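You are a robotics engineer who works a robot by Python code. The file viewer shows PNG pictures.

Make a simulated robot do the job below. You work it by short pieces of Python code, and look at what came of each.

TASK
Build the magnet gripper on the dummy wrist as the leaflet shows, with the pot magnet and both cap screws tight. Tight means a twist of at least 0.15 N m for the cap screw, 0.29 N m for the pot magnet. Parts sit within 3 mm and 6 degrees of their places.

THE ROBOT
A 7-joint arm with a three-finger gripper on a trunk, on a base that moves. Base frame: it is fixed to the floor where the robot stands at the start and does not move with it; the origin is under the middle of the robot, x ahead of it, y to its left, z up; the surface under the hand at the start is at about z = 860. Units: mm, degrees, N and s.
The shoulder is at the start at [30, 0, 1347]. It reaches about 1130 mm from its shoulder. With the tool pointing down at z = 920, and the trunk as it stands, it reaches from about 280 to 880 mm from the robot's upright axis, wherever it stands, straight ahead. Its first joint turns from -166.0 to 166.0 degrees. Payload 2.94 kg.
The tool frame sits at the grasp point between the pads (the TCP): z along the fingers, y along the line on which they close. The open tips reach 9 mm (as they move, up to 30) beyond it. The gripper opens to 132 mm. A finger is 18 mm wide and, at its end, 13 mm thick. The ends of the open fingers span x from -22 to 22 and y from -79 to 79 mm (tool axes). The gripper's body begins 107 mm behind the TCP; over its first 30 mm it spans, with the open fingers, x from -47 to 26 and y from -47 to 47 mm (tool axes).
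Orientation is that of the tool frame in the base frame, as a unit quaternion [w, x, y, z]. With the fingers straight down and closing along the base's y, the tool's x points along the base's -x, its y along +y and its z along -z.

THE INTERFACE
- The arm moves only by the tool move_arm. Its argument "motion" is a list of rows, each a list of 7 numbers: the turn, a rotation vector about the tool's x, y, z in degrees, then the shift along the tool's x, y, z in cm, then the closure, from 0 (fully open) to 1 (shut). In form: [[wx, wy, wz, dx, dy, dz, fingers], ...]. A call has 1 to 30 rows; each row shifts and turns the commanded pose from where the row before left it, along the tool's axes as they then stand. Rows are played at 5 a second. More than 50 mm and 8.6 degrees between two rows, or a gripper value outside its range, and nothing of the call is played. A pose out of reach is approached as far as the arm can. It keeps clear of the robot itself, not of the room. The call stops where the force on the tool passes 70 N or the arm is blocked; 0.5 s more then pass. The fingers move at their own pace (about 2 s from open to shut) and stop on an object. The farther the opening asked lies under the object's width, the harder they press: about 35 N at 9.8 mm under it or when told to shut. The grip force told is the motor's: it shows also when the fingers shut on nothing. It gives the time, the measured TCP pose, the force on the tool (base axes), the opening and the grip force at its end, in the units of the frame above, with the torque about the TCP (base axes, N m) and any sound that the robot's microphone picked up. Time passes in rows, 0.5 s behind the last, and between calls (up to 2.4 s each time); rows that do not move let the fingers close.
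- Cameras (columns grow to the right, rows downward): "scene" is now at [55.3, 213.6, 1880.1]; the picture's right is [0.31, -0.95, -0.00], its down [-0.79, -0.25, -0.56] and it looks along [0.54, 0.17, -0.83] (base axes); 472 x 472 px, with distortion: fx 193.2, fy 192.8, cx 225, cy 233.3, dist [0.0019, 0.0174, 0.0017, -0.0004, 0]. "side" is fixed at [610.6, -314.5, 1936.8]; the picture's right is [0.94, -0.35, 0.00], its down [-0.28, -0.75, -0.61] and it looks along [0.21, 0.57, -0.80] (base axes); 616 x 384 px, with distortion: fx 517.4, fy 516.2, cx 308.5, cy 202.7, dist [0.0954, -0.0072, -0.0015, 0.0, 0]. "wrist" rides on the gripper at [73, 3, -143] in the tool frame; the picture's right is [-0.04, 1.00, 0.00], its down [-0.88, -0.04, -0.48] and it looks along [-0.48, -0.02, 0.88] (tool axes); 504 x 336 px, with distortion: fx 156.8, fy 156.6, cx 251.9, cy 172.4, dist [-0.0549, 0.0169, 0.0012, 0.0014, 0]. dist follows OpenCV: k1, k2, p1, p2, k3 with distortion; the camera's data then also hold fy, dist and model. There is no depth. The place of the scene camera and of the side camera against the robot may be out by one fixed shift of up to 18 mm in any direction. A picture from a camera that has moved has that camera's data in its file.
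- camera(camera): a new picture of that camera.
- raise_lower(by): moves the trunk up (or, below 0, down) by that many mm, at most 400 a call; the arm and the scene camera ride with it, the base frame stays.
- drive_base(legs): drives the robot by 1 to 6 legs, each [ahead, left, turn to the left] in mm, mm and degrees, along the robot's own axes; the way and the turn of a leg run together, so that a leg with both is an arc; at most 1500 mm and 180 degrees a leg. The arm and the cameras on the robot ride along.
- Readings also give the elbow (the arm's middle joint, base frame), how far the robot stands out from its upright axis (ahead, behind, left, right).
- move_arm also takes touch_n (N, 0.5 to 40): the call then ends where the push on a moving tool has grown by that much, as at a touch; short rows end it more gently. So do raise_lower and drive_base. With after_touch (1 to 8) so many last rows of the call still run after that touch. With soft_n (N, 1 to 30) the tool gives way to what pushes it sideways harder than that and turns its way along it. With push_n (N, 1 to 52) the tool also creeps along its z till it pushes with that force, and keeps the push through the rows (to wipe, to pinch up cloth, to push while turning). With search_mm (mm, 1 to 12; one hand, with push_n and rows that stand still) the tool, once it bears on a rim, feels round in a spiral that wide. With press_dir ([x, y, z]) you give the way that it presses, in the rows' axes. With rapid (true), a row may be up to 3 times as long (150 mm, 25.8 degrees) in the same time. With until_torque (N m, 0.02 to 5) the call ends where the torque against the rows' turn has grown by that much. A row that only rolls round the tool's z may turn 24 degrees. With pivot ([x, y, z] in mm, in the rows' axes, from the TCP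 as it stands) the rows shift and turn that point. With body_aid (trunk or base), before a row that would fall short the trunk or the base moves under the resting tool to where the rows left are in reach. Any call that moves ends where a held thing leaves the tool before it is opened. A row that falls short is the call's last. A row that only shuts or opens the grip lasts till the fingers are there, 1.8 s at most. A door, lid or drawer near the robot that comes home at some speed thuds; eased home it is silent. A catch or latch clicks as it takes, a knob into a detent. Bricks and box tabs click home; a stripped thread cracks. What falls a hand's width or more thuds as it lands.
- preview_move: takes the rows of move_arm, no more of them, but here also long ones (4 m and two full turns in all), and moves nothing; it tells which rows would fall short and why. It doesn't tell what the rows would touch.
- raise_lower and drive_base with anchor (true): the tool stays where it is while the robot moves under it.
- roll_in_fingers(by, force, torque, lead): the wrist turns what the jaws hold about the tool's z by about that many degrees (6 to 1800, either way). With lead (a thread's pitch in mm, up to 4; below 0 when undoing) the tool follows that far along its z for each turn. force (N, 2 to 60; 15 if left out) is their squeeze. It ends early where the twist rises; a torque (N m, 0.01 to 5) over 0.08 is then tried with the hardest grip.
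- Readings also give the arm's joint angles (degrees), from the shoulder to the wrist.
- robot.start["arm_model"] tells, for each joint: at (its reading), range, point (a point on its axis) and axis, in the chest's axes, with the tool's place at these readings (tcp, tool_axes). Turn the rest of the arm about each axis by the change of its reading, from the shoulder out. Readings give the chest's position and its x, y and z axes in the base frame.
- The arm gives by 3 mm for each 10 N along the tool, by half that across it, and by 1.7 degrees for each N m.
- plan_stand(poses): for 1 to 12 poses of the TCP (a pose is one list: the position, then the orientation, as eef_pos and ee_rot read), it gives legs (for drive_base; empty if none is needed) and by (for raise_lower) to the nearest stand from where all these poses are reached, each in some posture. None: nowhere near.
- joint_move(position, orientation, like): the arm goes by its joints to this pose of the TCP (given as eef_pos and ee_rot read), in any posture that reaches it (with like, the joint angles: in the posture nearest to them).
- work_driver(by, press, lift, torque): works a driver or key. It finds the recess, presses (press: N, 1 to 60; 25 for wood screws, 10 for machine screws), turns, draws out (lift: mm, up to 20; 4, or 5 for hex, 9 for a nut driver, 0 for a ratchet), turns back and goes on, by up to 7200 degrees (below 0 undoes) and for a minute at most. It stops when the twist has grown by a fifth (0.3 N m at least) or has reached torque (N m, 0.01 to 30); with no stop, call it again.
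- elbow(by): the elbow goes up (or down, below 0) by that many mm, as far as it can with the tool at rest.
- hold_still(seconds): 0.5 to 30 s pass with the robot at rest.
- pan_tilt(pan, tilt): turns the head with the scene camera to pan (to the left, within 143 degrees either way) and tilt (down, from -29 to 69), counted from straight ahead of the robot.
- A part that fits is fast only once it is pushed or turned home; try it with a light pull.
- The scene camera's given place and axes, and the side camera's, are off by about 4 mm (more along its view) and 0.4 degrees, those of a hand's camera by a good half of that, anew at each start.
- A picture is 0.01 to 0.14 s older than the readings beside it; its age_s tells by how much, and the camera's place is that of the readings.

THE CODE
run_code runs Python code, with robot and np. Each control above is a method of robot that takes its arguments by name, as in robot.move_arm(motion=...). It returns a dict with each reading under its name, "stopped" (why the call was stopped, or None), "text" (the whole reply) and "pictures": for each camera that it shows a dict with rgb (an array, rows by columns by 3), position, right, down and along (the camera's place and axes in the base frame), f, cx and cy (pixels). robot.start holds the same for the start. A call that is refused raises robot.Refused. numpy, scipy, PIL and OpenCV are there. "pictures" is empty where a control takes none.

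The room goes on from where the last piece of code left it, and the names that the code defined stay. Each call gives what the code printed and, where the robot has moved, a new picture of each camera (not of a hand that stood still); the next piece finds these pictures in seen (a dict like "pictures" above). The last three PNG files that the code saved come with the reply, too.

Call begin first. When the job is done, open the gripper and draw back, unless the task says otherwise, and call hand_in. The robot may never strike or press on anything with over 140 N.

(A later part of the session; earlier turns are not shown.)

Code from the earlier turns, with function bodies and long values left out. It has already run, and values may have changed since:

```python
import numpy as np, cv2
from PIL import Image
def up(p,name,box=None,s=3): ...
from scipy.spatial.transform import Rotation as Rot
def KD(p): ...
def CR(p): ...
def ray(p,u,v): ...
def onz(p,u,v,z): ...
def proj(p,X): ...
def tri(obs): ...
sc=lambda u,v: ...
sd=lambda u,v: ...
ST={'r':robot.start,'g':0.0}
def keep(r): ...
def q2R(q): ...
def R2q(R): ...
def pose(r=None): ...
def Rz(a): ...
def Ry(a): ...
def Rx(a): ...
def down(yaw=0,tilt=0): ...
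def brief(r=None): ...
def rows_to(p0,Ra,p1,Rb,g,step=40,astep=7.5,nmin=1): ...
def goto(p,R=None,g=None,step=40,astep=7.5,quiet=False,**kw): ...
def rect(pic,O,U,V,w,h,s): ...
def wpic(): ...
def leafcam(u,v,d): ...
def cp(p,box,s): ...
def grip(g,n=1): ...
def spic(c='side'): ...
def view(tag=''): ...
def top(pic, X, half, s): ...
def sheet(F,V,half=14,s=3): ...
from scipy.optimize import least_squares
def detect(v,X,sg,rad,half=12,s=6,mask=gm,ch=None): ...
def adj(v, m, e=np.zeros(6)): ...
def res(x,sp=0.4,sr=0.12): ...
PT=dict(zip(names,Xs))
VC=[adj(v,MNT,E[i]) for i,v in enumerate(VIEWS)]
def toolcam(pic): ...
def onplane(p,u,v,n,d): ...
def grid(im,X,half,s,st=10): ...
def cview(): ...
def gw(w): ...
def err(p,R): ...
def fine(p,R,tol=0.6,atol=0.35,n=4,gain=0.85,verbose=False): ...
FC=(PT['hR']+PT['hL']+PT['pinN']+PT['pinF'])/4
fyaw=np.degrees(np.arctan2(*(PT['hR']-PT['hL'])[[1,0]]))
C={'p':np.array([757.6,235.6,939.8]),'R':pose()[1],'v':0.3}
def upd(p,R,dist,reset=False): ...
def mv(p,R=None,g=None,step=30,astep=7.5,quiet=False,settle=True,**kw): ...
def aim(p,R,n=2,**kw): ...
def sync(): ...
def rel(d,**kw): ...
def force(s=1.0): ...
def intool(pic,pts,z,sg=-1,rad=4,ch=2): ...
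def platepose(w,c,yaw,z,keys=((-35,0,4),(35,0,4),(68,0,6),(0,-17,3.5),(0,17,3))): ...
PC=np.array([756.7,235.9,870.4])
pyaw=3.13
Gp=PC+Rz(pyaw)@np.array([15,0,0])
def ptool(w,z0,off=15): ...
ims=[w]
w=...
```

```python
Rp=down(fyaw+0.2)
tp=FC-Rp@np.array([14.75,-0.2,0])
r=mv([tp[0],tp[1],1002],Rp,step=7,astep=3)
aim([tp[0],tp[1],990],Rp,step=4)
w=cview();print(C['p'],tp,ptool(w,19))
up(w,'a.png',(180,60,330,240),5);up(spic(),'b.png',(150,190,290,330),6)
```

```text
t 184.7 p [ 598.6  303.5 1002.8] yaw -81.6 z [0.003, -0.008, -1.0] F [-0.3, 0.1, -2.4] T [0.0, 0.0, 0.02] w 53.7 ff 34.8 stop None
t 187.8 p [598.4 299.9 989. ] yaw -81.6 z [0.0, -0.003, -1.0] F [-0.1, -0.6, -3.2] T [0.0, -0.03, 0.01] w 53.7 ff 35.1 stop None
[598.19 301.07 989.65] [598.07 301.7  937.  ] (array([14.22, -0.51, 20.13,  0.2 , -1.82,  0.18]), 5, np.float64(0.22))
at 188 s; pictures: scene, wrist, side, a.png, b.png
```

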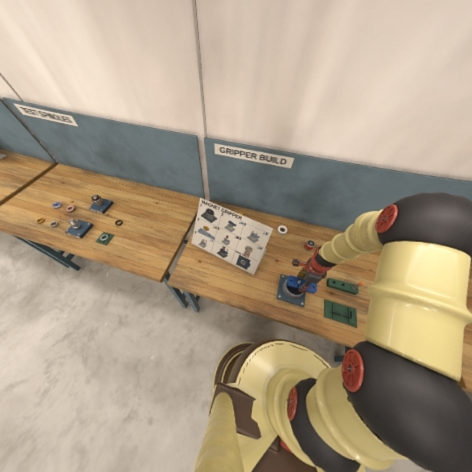

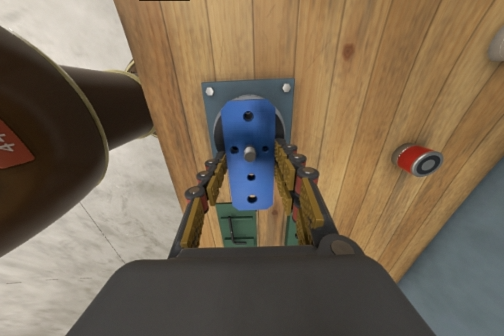

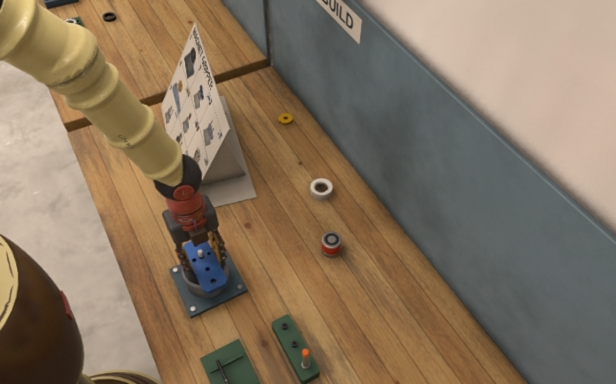

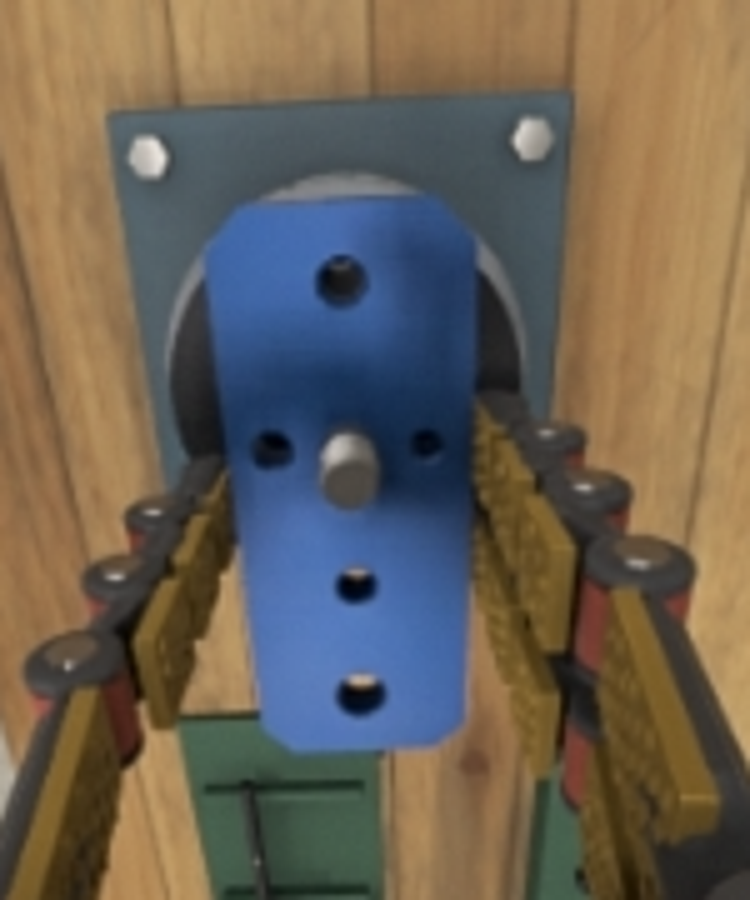

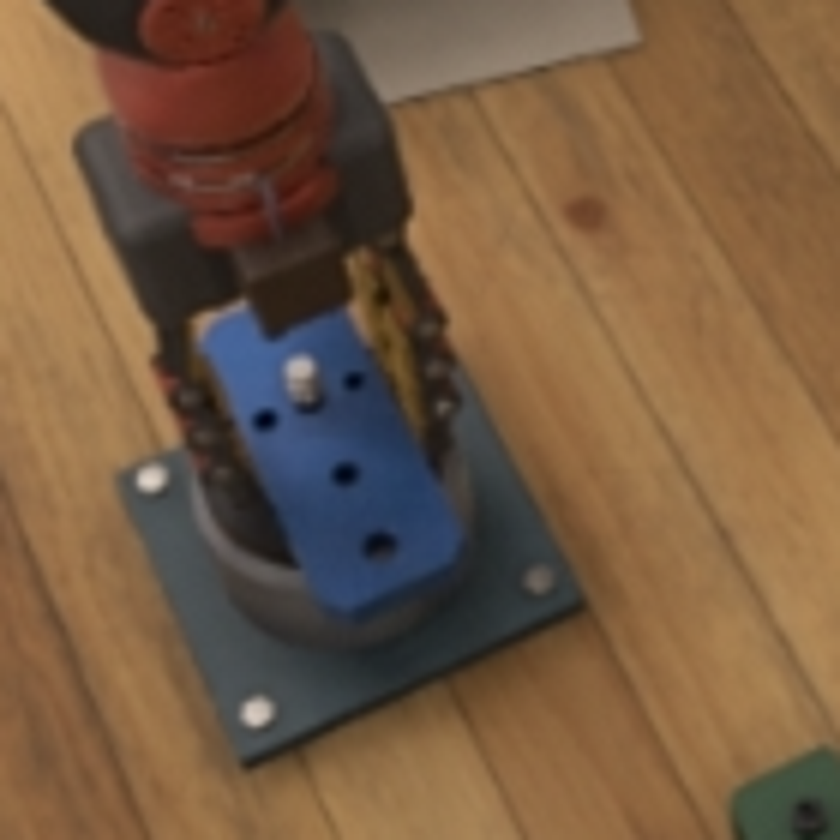

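```python
aim([tp[0],tp[1],981],Rp,step=3)
r=mv([tp[0],tp[1],962],Rp,step=1,touch_n=5)
print(force(),pose()[0]-tp)
w=cview();print(ptool(w,19))
up(w,'a.png',(180,60,330,240),5);up(spic(),'b.png',(150,190,290,330),6)
```

```text
t 190.6 p [598.8 300.5 980.6] yaw -81.6 z [0.0, -0.003, -1.0] F [-0.7, -0.2, -3.2] T [0.01, 0.01, -0.02] w 53.7 ff 34.7 stop None
t 192.6 p [597.4 301.9 978.4] yaw -81.6 z [0.0, 0.0, -1.0] F [0.0, -0.5, -1.5] T [0.02, 0.01, 0.01] w 53.7 ff 34.5 stop stopped in row 7: the force on the tool changed by as much as was asked; the commanded pose now lies on the row's line, as far along as the tool got
(array([-2.4, -1.9, -1.4]), array([0.  , 0.06, 0.03])) [-0.37  0.3  41.6 ]
(array([14.25, -0.49, 20.24,  0.34, -1.72,  0.2 ]), 5, np.float64(0.18))
at 194 s; pictures: scene, wrist, side, a.png, b.png
```

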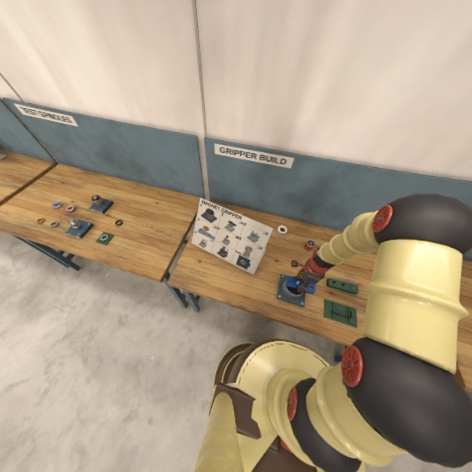

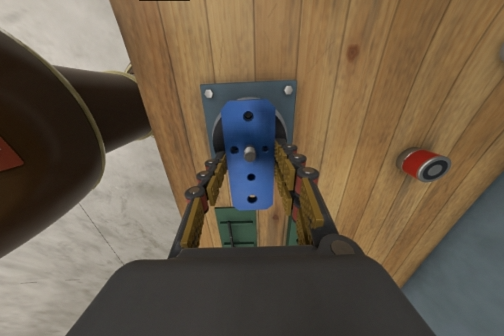

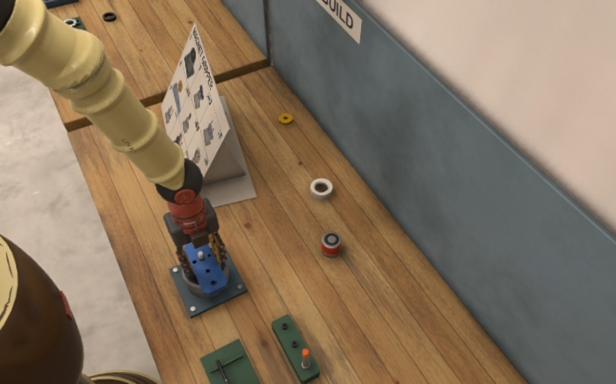

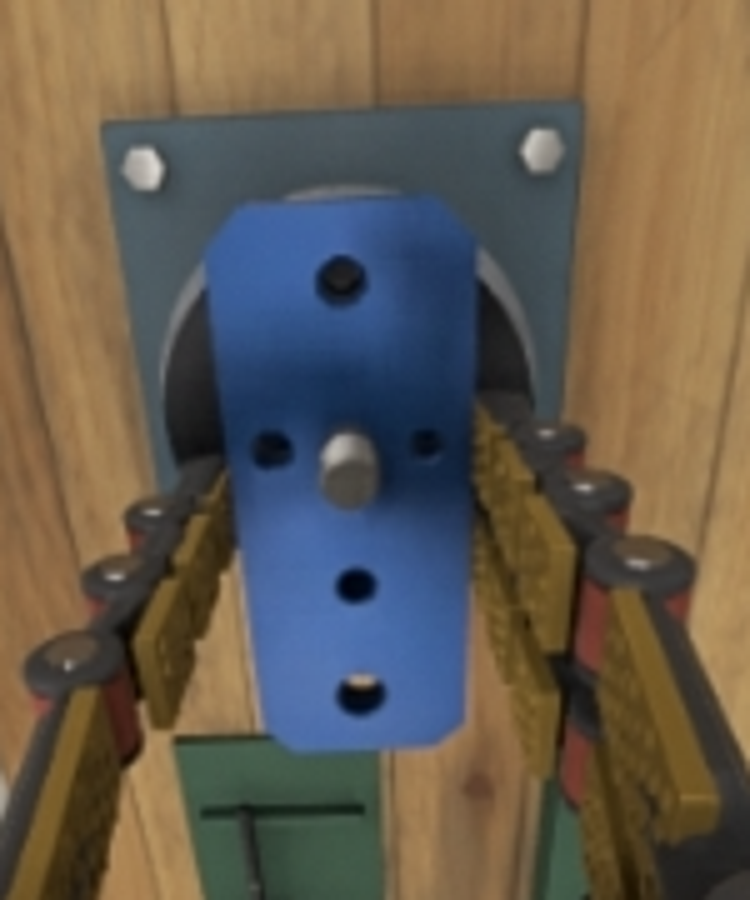

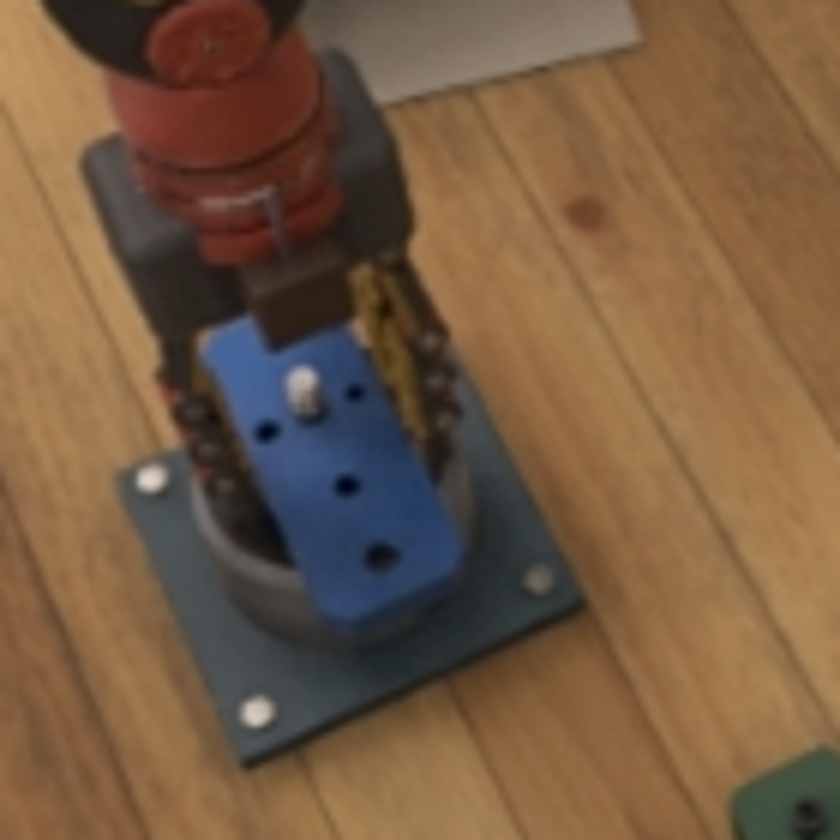

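```python
def search(push=10,mm=3,n=5,**kw):
    r=keep(robot.move_arm(motion=[[0,0,0,0,0,0,ST['g']]]*n,push_n=push,search_mm=mm,**kw)); sync()
    print(r['text'].split('head pan')[1].split('\n',1)[-1]); brief(); return r
r=search(10,3)
print(force(),pose()[0]-tp)
w=cview();print(ptool(w,19))
up(w,'a.png',(180,60,330,240),5);up(spic(),'b.png',(150,190,290,330),6)
```

```text
stopped in row 5: it sank and bears again, or is held from two sides; the commanded pose is now the measured one
t 196.9 p [597.1 302.5 970. ] yaw -80.7 z [-0.003, 0.005, -1.0] F [-0.8, -1.3, -0.5] T [-0.02, 0.01, 0.02] w 53.7 ff 34.3 stop stopped in row 5: it sank and bears again, or is held from two sides; the commanded pose is now the measured one
(array([-1.3, -1.3, -1.7]), array([-0.06,  0.  , -0.02])) [-0.97  0.8  33.  ]
(array([15.85, -0.65, 13.39,  3.89,  2.64,  0.09]), 5, np.float64(0.85))
at 199 s; pictures: scene, wrist, side, a.png, b.png
```

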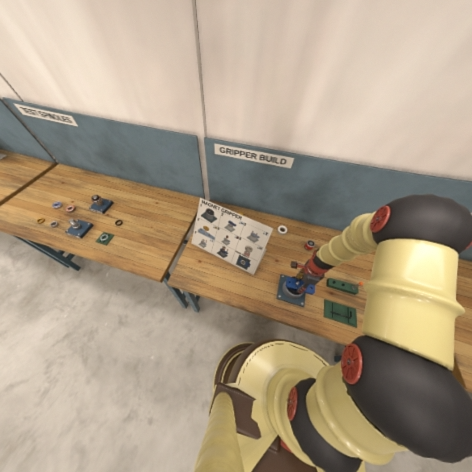

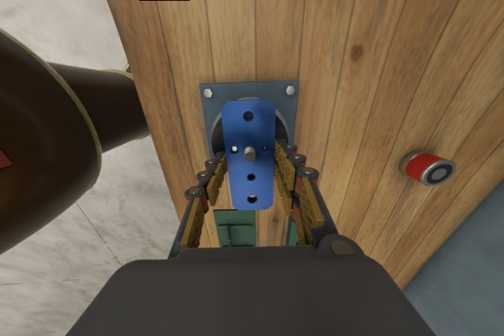

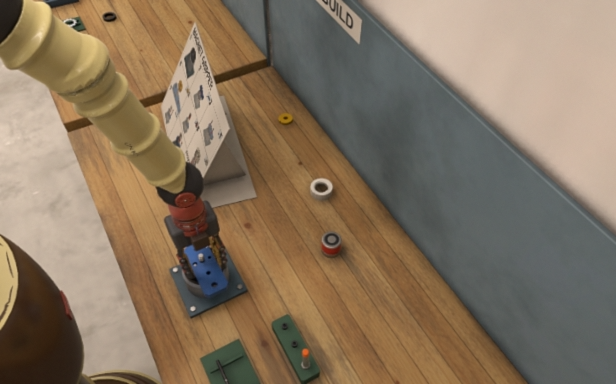

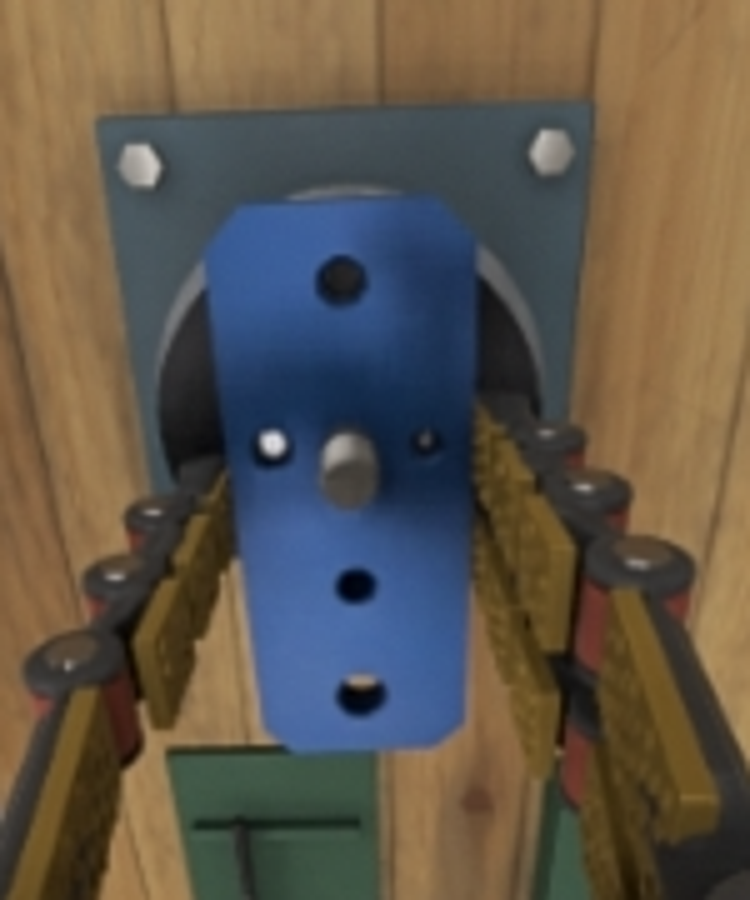

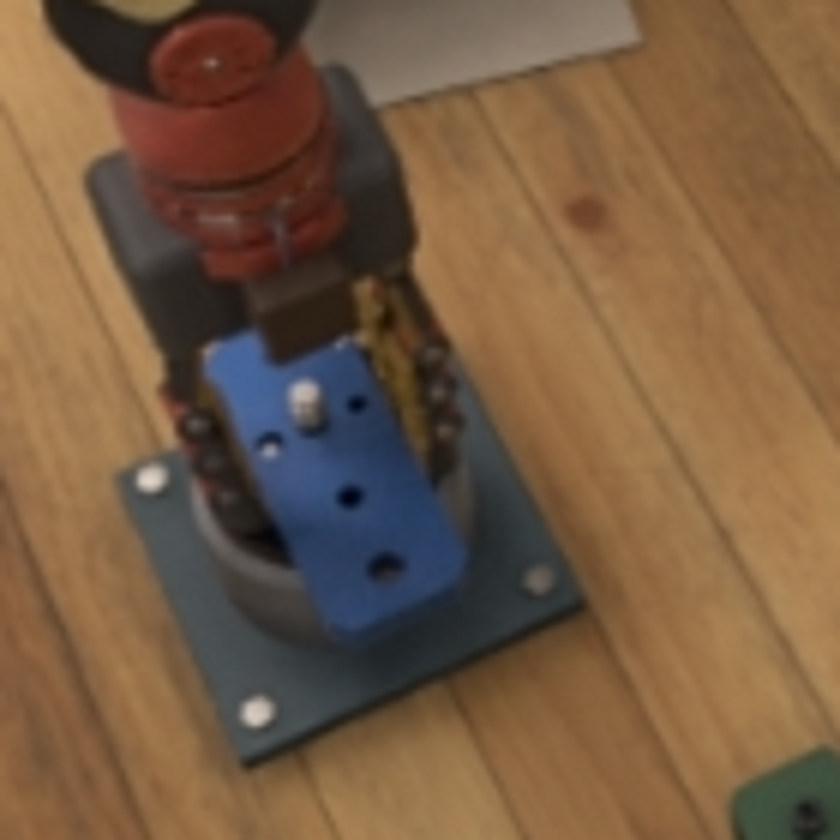

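```python
mv([tp[0]-0.4,tp[1]+0.3,970],Rp,step=1,astep=0.5)
def push(f,n=8,**kw):
    r=keep(robot.move_arm(motion=[[0,0,0,0,0,0,ST['g']]]*n,push_n=f,**kw)); sync(); brief(); return r
push(12)
print(force(),pose()[0]-tp)
```

```text
t 199.2 p [597.  302.3 970.3] yaw -81.4 z [-0.001, -0.002, -1.0] F [-3.5, -1.4, -0.3] T [0.1, 0.06, 0.06] w 53.7 ff 35.1 stop None
t 201.5 p [597.  302.3 969.9] yaw -81.4 z [-0.001, -0.002, -1.0] F [-5.5, -1.4, 9.8] T [0.06, -0.15, -0.06] w 53.7 ff 34.6 stop None
(array([-7. ,  0. ,  9.3]), array([ 0.21, -0.06,  0.08])) [-1.07  0.7  32.9 ]
at 203 s; pictures: scene, wrist, side
```

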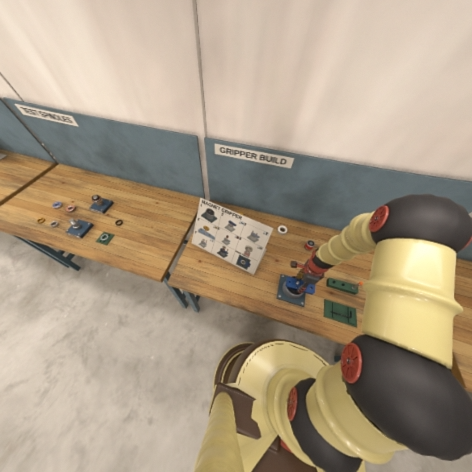

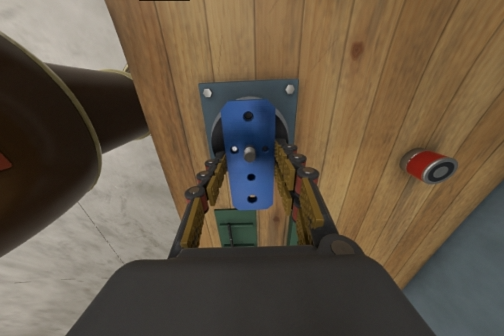

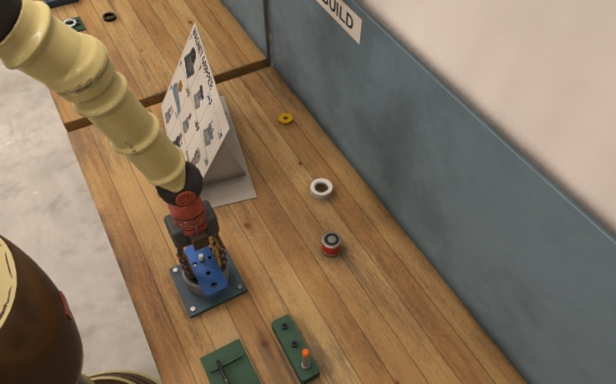

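```python
r=keep(robot.move_arm(motion=rows_to(np.zeros(3),C['R'],np.array([-0.7,0,3.]),C['R'],ST['g'],step=1.5)));brief()
grip(gw(72));brief();sync()
mv([tp[0],tp[1],1025],Rp,step=10)
def refcam(w,keys=('b1','b2','b3','b4'),pts=None):
    # refine a view's place on the fixed bolts
    X=[];U=[]
    for k in keys:
        d=detect(w,PT[k],1,6,mask=None)
        if d is not None and np.linalg.norm(d[2]-PT[k])<2.5 and abs(d[1]*2-11.2)<1.0: X.append(PT[k]);U.append(d[0])
    if not X: return w,0
    f=lambda e:np.concatenate([((proj(adj(w,np.zeros(6),e),X)-U)/0.12).ravel(),e[:3]/0.4,e[3:]/0.1])
    s=least_squares(f,np.zeros(6),loss='soft_l1');return adj(w,np.zeros(6),s.x),len(X)
grip(gw(110))
V2=[]
for p,y in [([605,250,1020],-81.6),([640,280,1020],-35),([665,326,1020],8.3),([640,270,1020],8.3)]:
    mv(p,down(y),quiet=True);w,n=refcam(cview());V2.append(w)
    print(n,platepose(w,FC,fyaw,951,keys=((-35,0,4),(35,0,4),(68,0,6))))
Image.fromarray(np.vstack([np.hstack([grid(top(w,FC+[0,-15,14],75,5),FC+[0,-15,14],75,5) for w in V2[i:i+2]]) for i in (0,2)])).save('a.png')
```

```text
t 203.3 p [597.  302.4 969.8] yaw -81.6 z [-0.004, -0.005, -1.0] F [-2.9, 1.5, -1.7] T [0.0, 0.07, 0.0] w 53.7 ff 35.2 stop None
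t 204.3 p [598.6 299.9 969.8] yaw -81.6 z [0.003, -0.003, -1.0] F [-0.4, 0.1, 0.8] T [0.01, -0.05, 0.0] w 72.4 ff 0.0 stop None
t 206.0 p [ 597.4  304.3 1026.2] yaw -81.5 z [0.004, 0.007, -1.0] F [0.4, 1.0, 0.6] T [0.01, 0.0, -0.01] w 72.4 ff 0.1 stop None
4 (array([595.93, 315.62, 951.  ]), np.float64(-81.5854532883226), np.float64(0.7179644732261465), np.float64(1.008702425374049))
4 (array([596.1 , 315.57, 951.  ]), np.float64(-81.39919843588721), np.float64(0.7933831906622686), np.float64(1.0102712542512116))
4 (array([595.81, 316.12, 951.  ]), np.float64(-81.50273843891324), np.float64(0.260112206394183), np.float64(1.0015245452979666))
2 (array([596.06, 315.85, 951.  ]), np.float64(-81.54914235858762), np.float64(0.15474115587795723), np.float64(1.0023738517188419))
at 217 s; pictures: scene, wrist, side, a.png
```

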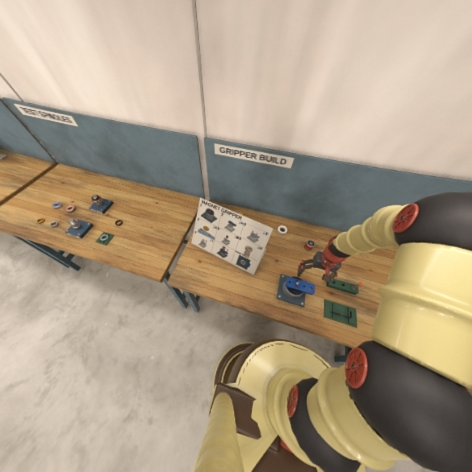

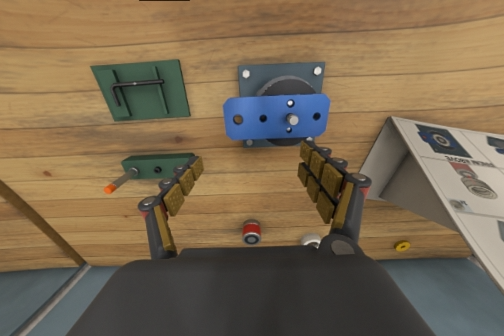

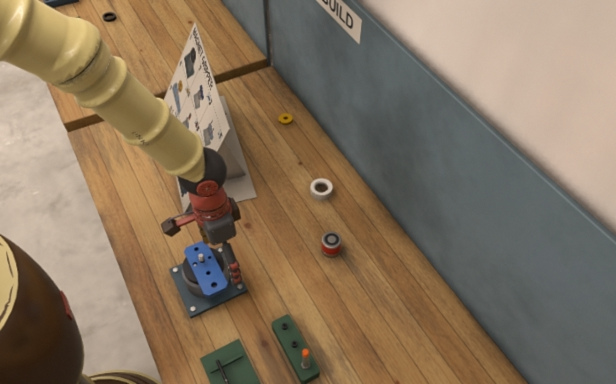

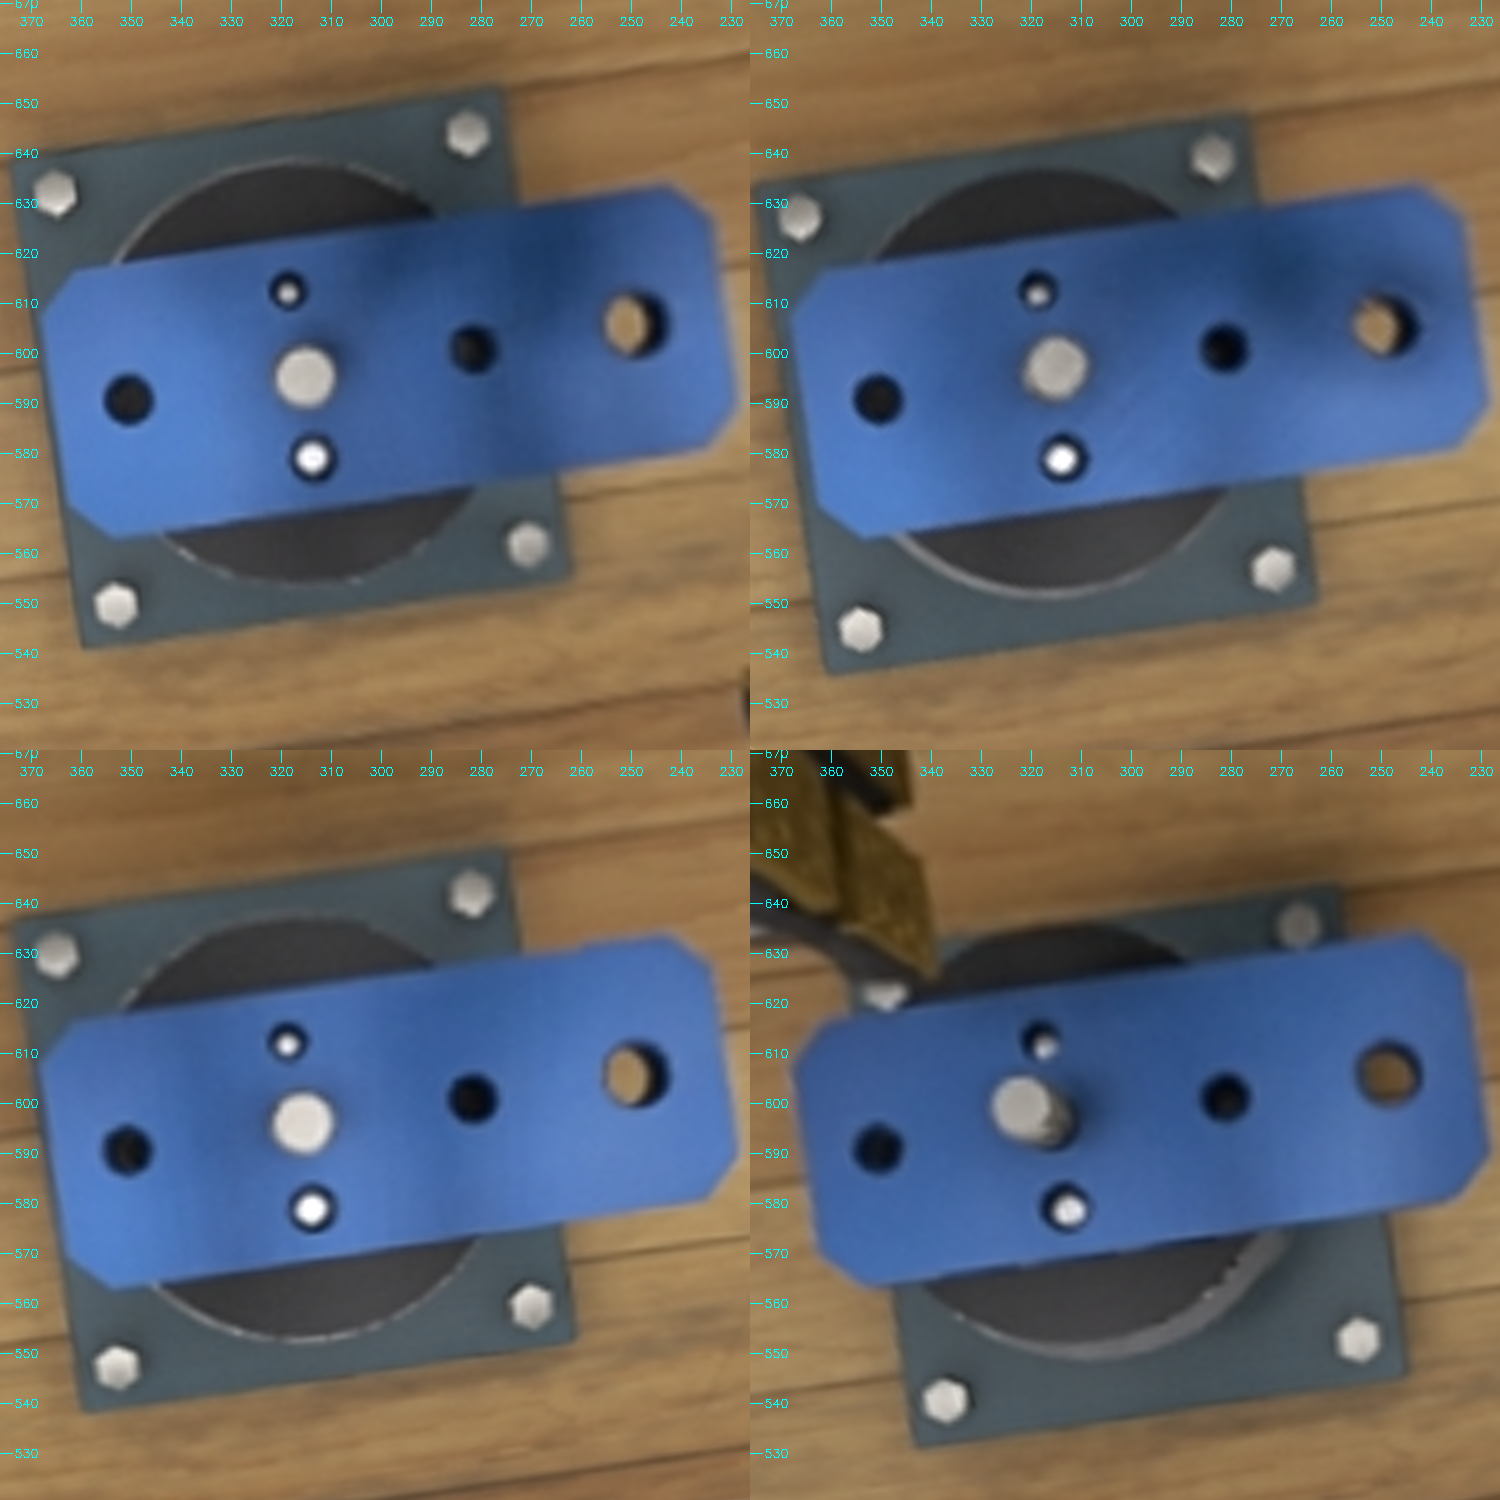

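```python
V3=[]
for p,y,g in [([760,170,1010],8.3,90),([797,165,935],8.3,70),([700,150,935],8.3,70),([735,135,935],-81.6,70),([735,125,935],-40,70)]:
    mv(p,down(y),g=gw(g),quiet=True,step=20);V3.append(cview());brief()
Image.fromarray(np.vstack([np.hstack([grid(top(w,[727,110,888],50,6),[727,110],50,6) for w in vs]) for vs in (V3[:3],V3[3:]+[VC[2]])])).save('a.png')
```

```text
t 221.2 p [ 761.2  168.9 1008.8] yaw 8.3 z [-0.0, 0.002, -1.0] F [-0.8, 0.2, -0.5] T [-0.03, -0.02, -0.01] w 90.4 ff 0.1 stop None
t 223.9 p [796.1 167.2 933.3] yaw 8.3 z [-0.0, 0.004, -1.0] F [-0.8, -0.2, 0.1] T [-0.01, -0.02, 0.01] w 70.4 ff 0.0 stop None
t 226.4 p [698.6 147.4 934. ] yaw 8.3 z [0.002, -0.006, -1.0] F [0.0, 0.0, 0.1] T [0.01, -0.01, -0.04] w 70.4 ff 0.0 stop None
t 230.6 p [734.9 135.4 937.9] yaw -81.6 z [-0.001, -0.004, -1.0] F [-0.1, 0.1, 0.6] T [0.0, 0.03, 0.02] w 70.4 ff 0.1 stop None
t 233.3 p [734.4 124.7 932. ] yaw -39.9 z [-0.001, 0.004, -1.0] F [-0.7, -0.6, 0.4] T [-0.03, 0.0, 0.03] w 70.4 ff 0.0 stop None
at 233 s; pictures: scene, wrist, side, a.png
```

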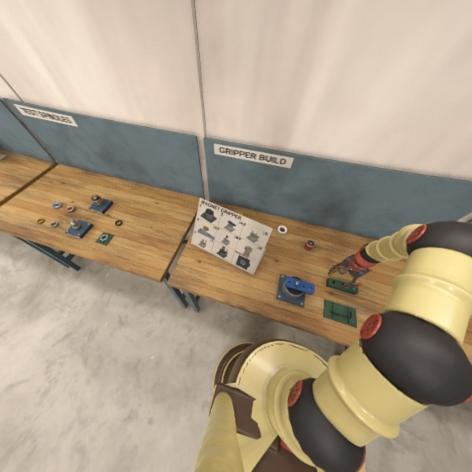

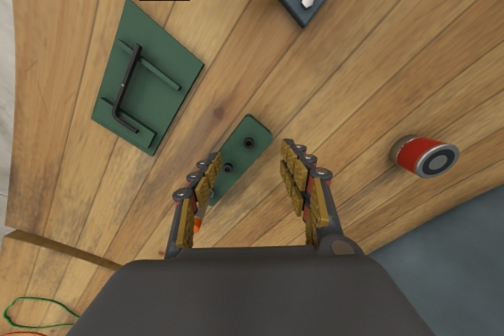

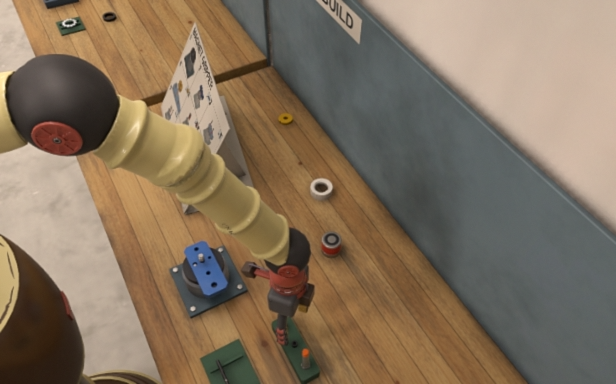

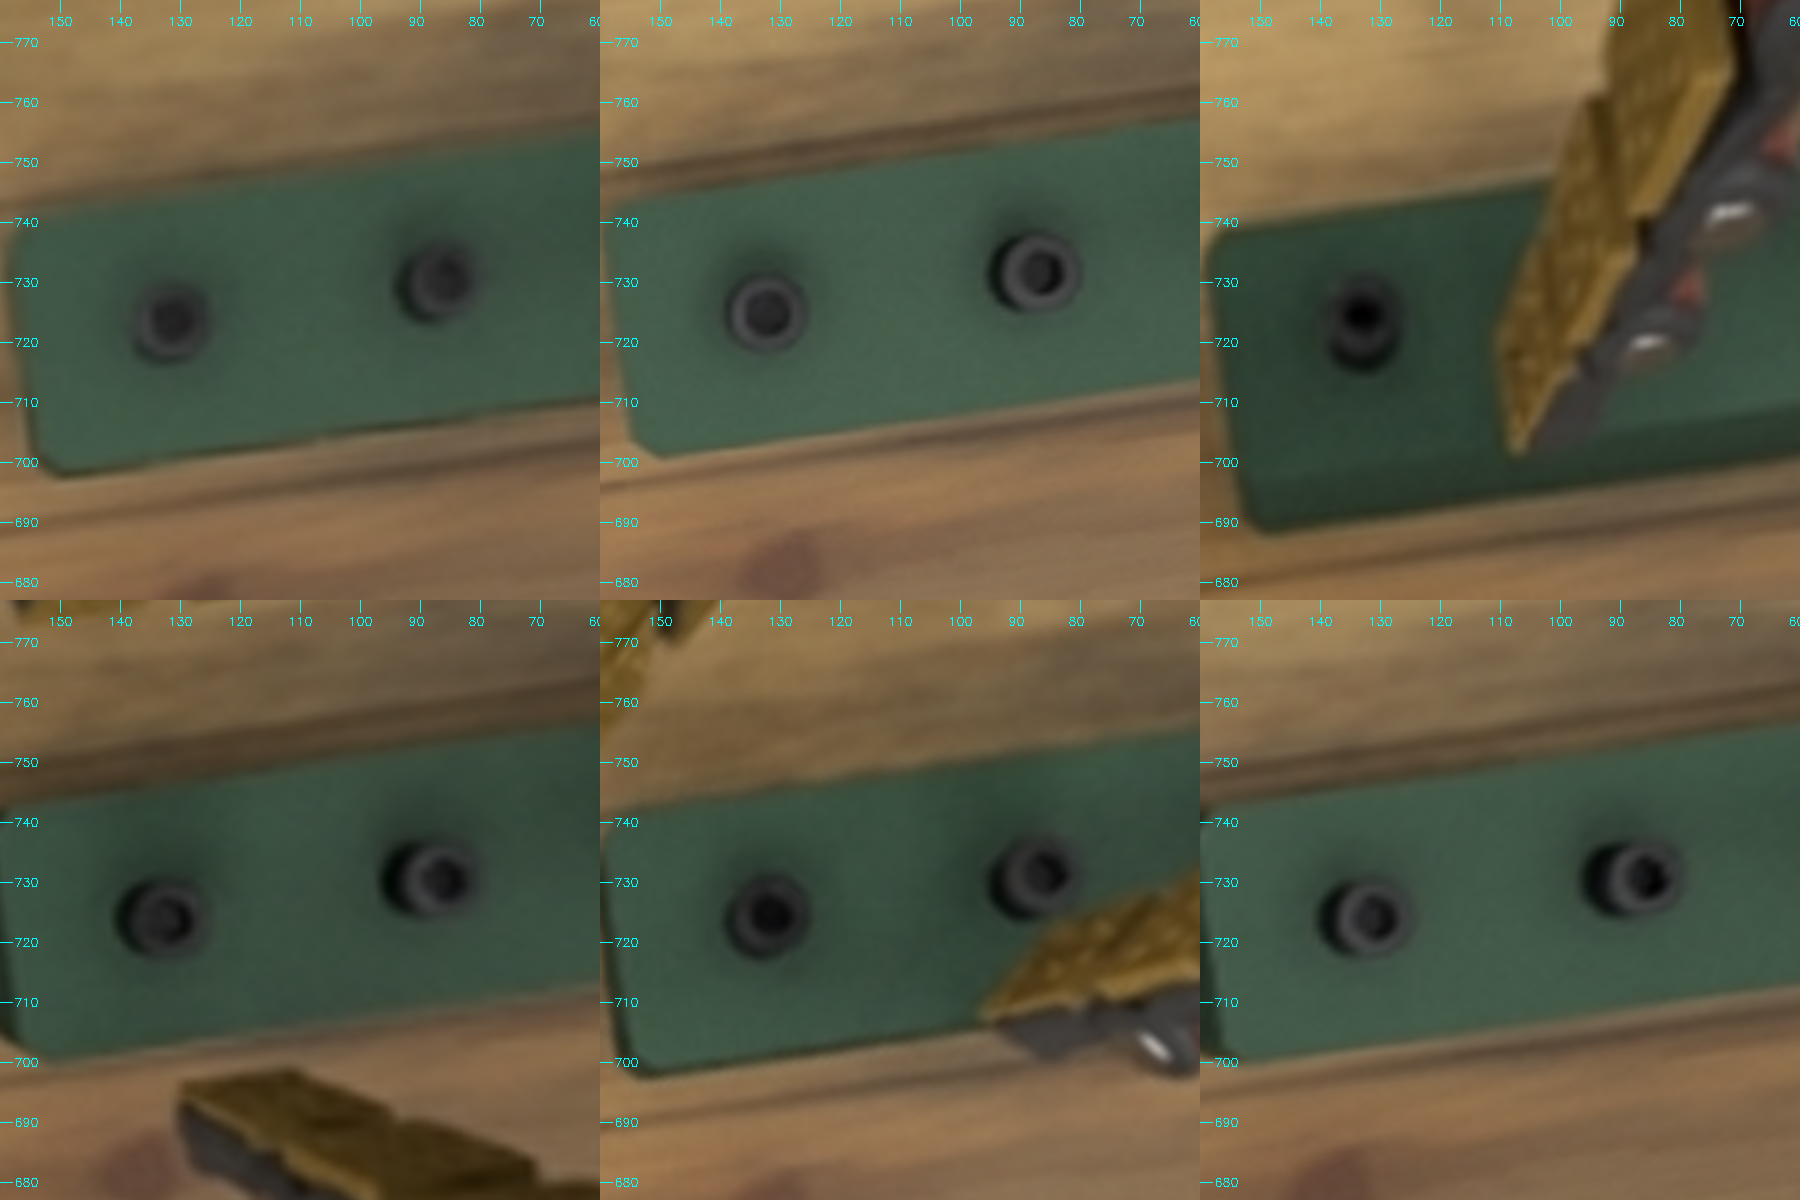

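```python
def heads(ws,X):
    obs=[]
    for w in ws:
        d=detect(w,X,-1,3.2,half=10,mask=None)
        if d is not None and np.linalg.norm(d[2]-X)<2: obs.append((w,*d[0]))
    return tri(obs)
print(heads(V3+[VC[2],VC[9],VC[12],VC[20]],np.array([724.2,132,888.])))
print(heads([V3[0],V3[1],V3[3],V3[4],VC[2],VC[12],VC[20]],np.array([730.8,87.2,888.])))
S1=np.array([724.2,132.0,888.]);S2=np.array([730.8,87.2,888.])
Rs=down(-81.6)
mv([S1[0],S1[1],935],Rs,g=gw(28),step=10)
aim([S1[0],S1[1],921],Rs,step=4)
r=mv([S1[0],S1[1],905],Rs,step=1,touch_n=3)
w=cview();up(w,'a.png',(210,110,300,200),9)
```

```text
(array([723.82, 132.06, 890.75]), [0.86, 0.98, 1.01, 0.42, 0.11, 0.42, 0.47, 0.58])
(array([730.96,  85.77, 888.37]), [0.35, 0.8, 0.57])
t 235.0 p [724.6 130.9 934.9] yaw -82.0 z [-0.003, -0.0, -1.0] F [-0.4, 0.4, 0.0] T [0.05, -0.03, 0.03] w 27.6 ff 0.1 stop None
t 238.2 p [723.7 131.8 921.2] yaw -81.7 z [-0.003, 0.003, -1.0] F [0.9, 0.8, -0.6] T [-0.01, 0.01, 0.01] w 27.6 ff 0.1 stop None
t 240.3 p [724.4 131.4 917.8] yaw -81.7 z [-0.003, 0.003, -1.0] F [0.1, -0.2, 0.2] T [0.02, -0.02, -0.01] w 27.8 ff 0.0 stop stopped in row 8: the force on the tool changed by as much as was asked; the commanded pose now lies on the row's line, as far along as the tool got
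at 241 s; pictures: scene, wrist, side, a.png
```

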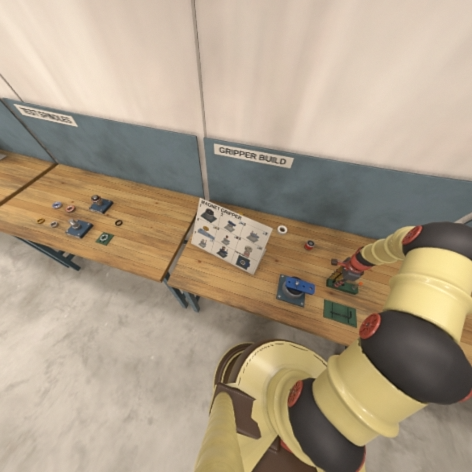

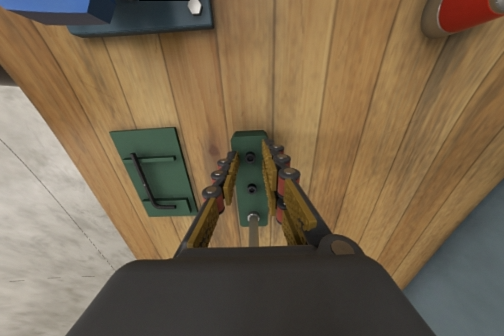

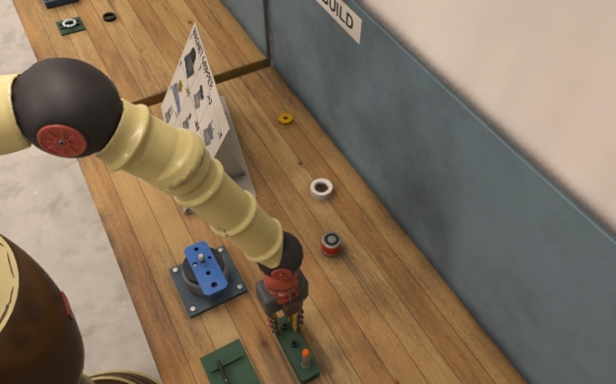

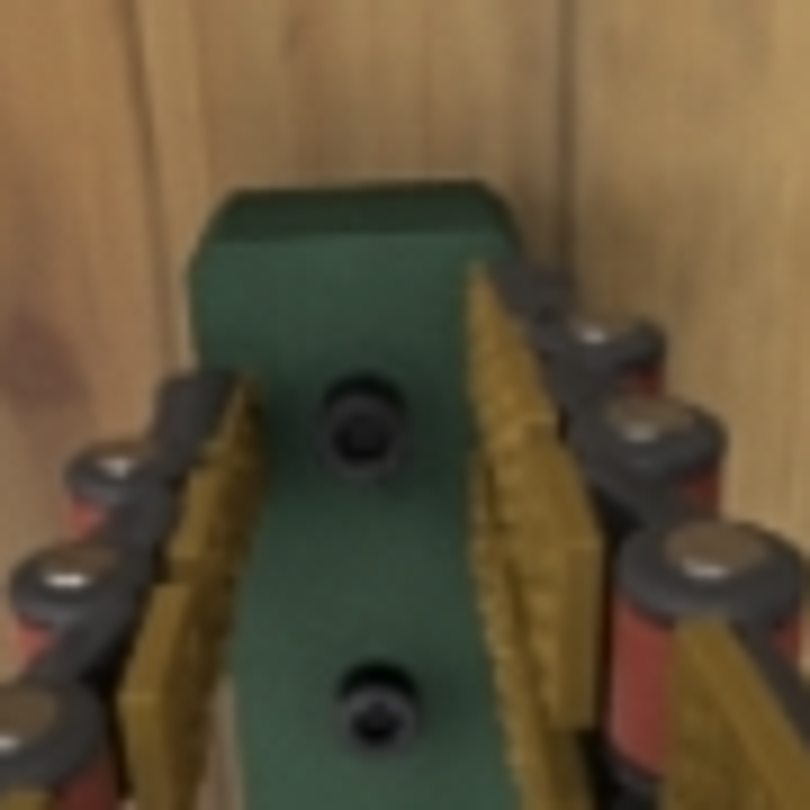

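```python
push(4,n=6);print(force())
r=keep(robot.move_arm(motion=[[0,0,0,0,0,-0.13,ST['g']]]));brief();print(force());sync()
grip(gw(18));brief()
grip(1.0,3);brief();print(force())
w=cview();up(w,'a.png',(210,110,300,200),9)
```

```text
t 242.2 p [724.4 131.5 917.7] yaw -81.7 z [-0.002, 0.001, -1.0] F [-0.1, -2.1, 4.7] T [-0.03, -0.03, -0.03] w 27.5 ff 0.0 stop None
(array([-0.9, -1. ,  4.7]), array([-0.03, -0.07,  0.  ]))
t 243.7 p [723.  133.4 917.7] yaw -81.7 z [-0.003, -0.0, -1.0] F [-0.5, -1.2, 3.2] T [-0.02, -0.01, -0.02] w 27.5 ff 0.1 stop None
(array([ 0.3, -0.6,  1.9]), array([ 0.  , -0.05,  0.  ]))
t 245.4 p [722.8 133.  917.7] yaw -81.8 z [0.0, -0.006, -1.0] F [-0.3, -0.6, 0.4] T [0.02, 0.01, 0.0] w 17.5 ff 0.1 stop None
t 246.8 p [722.9 132.9 917.8] yaw -81.8 z [0.0, -0.006, -1.0] F [-0.1, -0.4, -0.4] T [0.0, -0.02, -0.02] w 11.1 ff 34.7 stop None
(array([ 0.5,  0. , -0.6]), array([0.03, 0.  , 0.  ]))
at 248 s; pictures: scene, wrist, side, a.png
```

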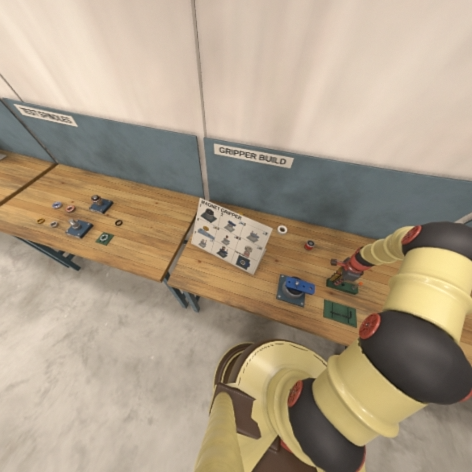

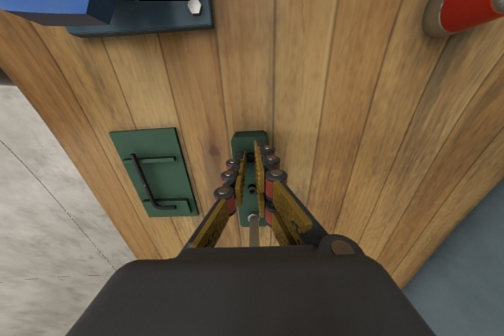

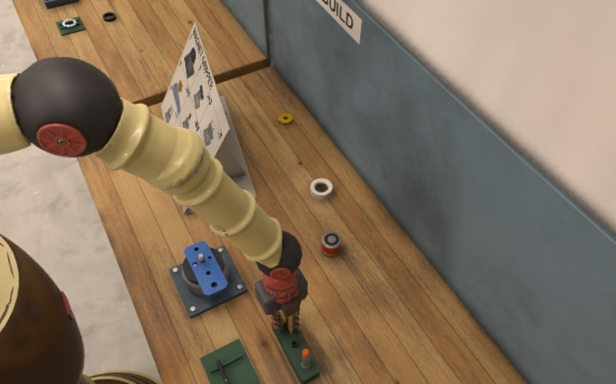

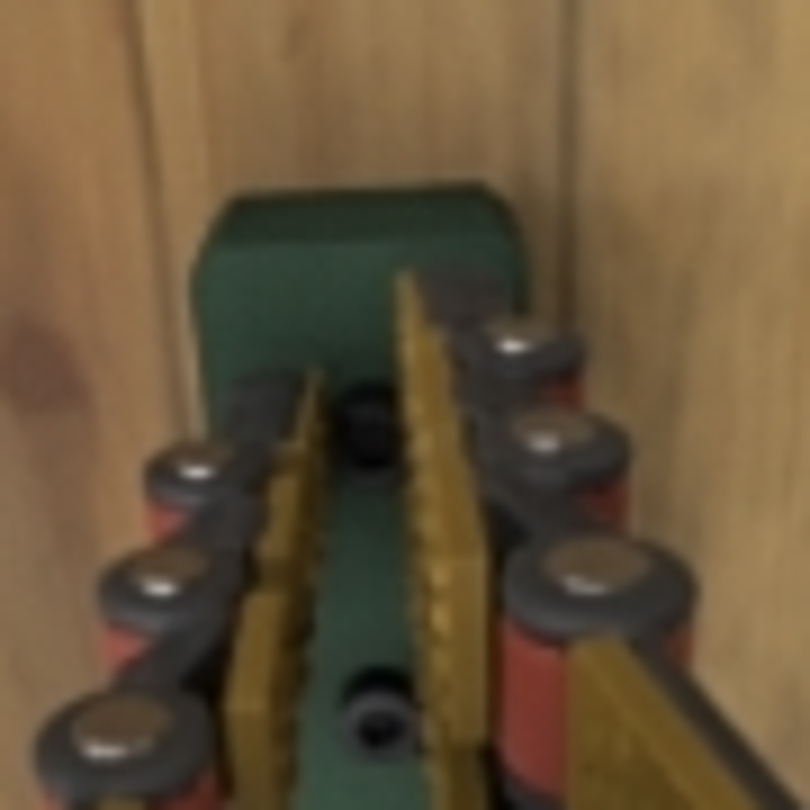

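```python
G1=pose()
r=rel([0,0,12],step=1.5)
if not r['stopped']: r=rel([0,0,25],step=2.5)
if not r['stopped']: r=rel([0,0,20],step=4)
w=cview();up(w,'a.png',(210,110,300,200),9)
sp=spic();u,v=proj(sp,pose()[0]+[0,0,-30])[0];up(sp,'b.png',(int(u-40),int(v-40),int(u+40),int(v+40)),10)
```

```text
t 250.3 p [724.6 133.1 928.3] yaw -81.8 z [0.0, -0.006, -1.0] F [-0.3, -0.9, 0.0] T [0.0, -0.01, -0.02] w 11.1 ff 34.6 stop None
t 253.2 p [724.5 131.1 954.5] yaw -81.8 z [0.0, -0.006, -1.0] F [-0.1, 0.7, -0.8] T [0.02, -0.02, 0.03] w 11.1 ff 34.7 stop None
t 255.2 p [723.5 132.1 973.2] yaw -81.8 z [0.0, -0.006, -1.0] F [-0.5, -0.1, -0.8] T [0.06, 0.03, -0.01] w 11.1 ff 35.1 stop None
at 256 s; pictures: scene, wrist, side, a.png, b.png
```

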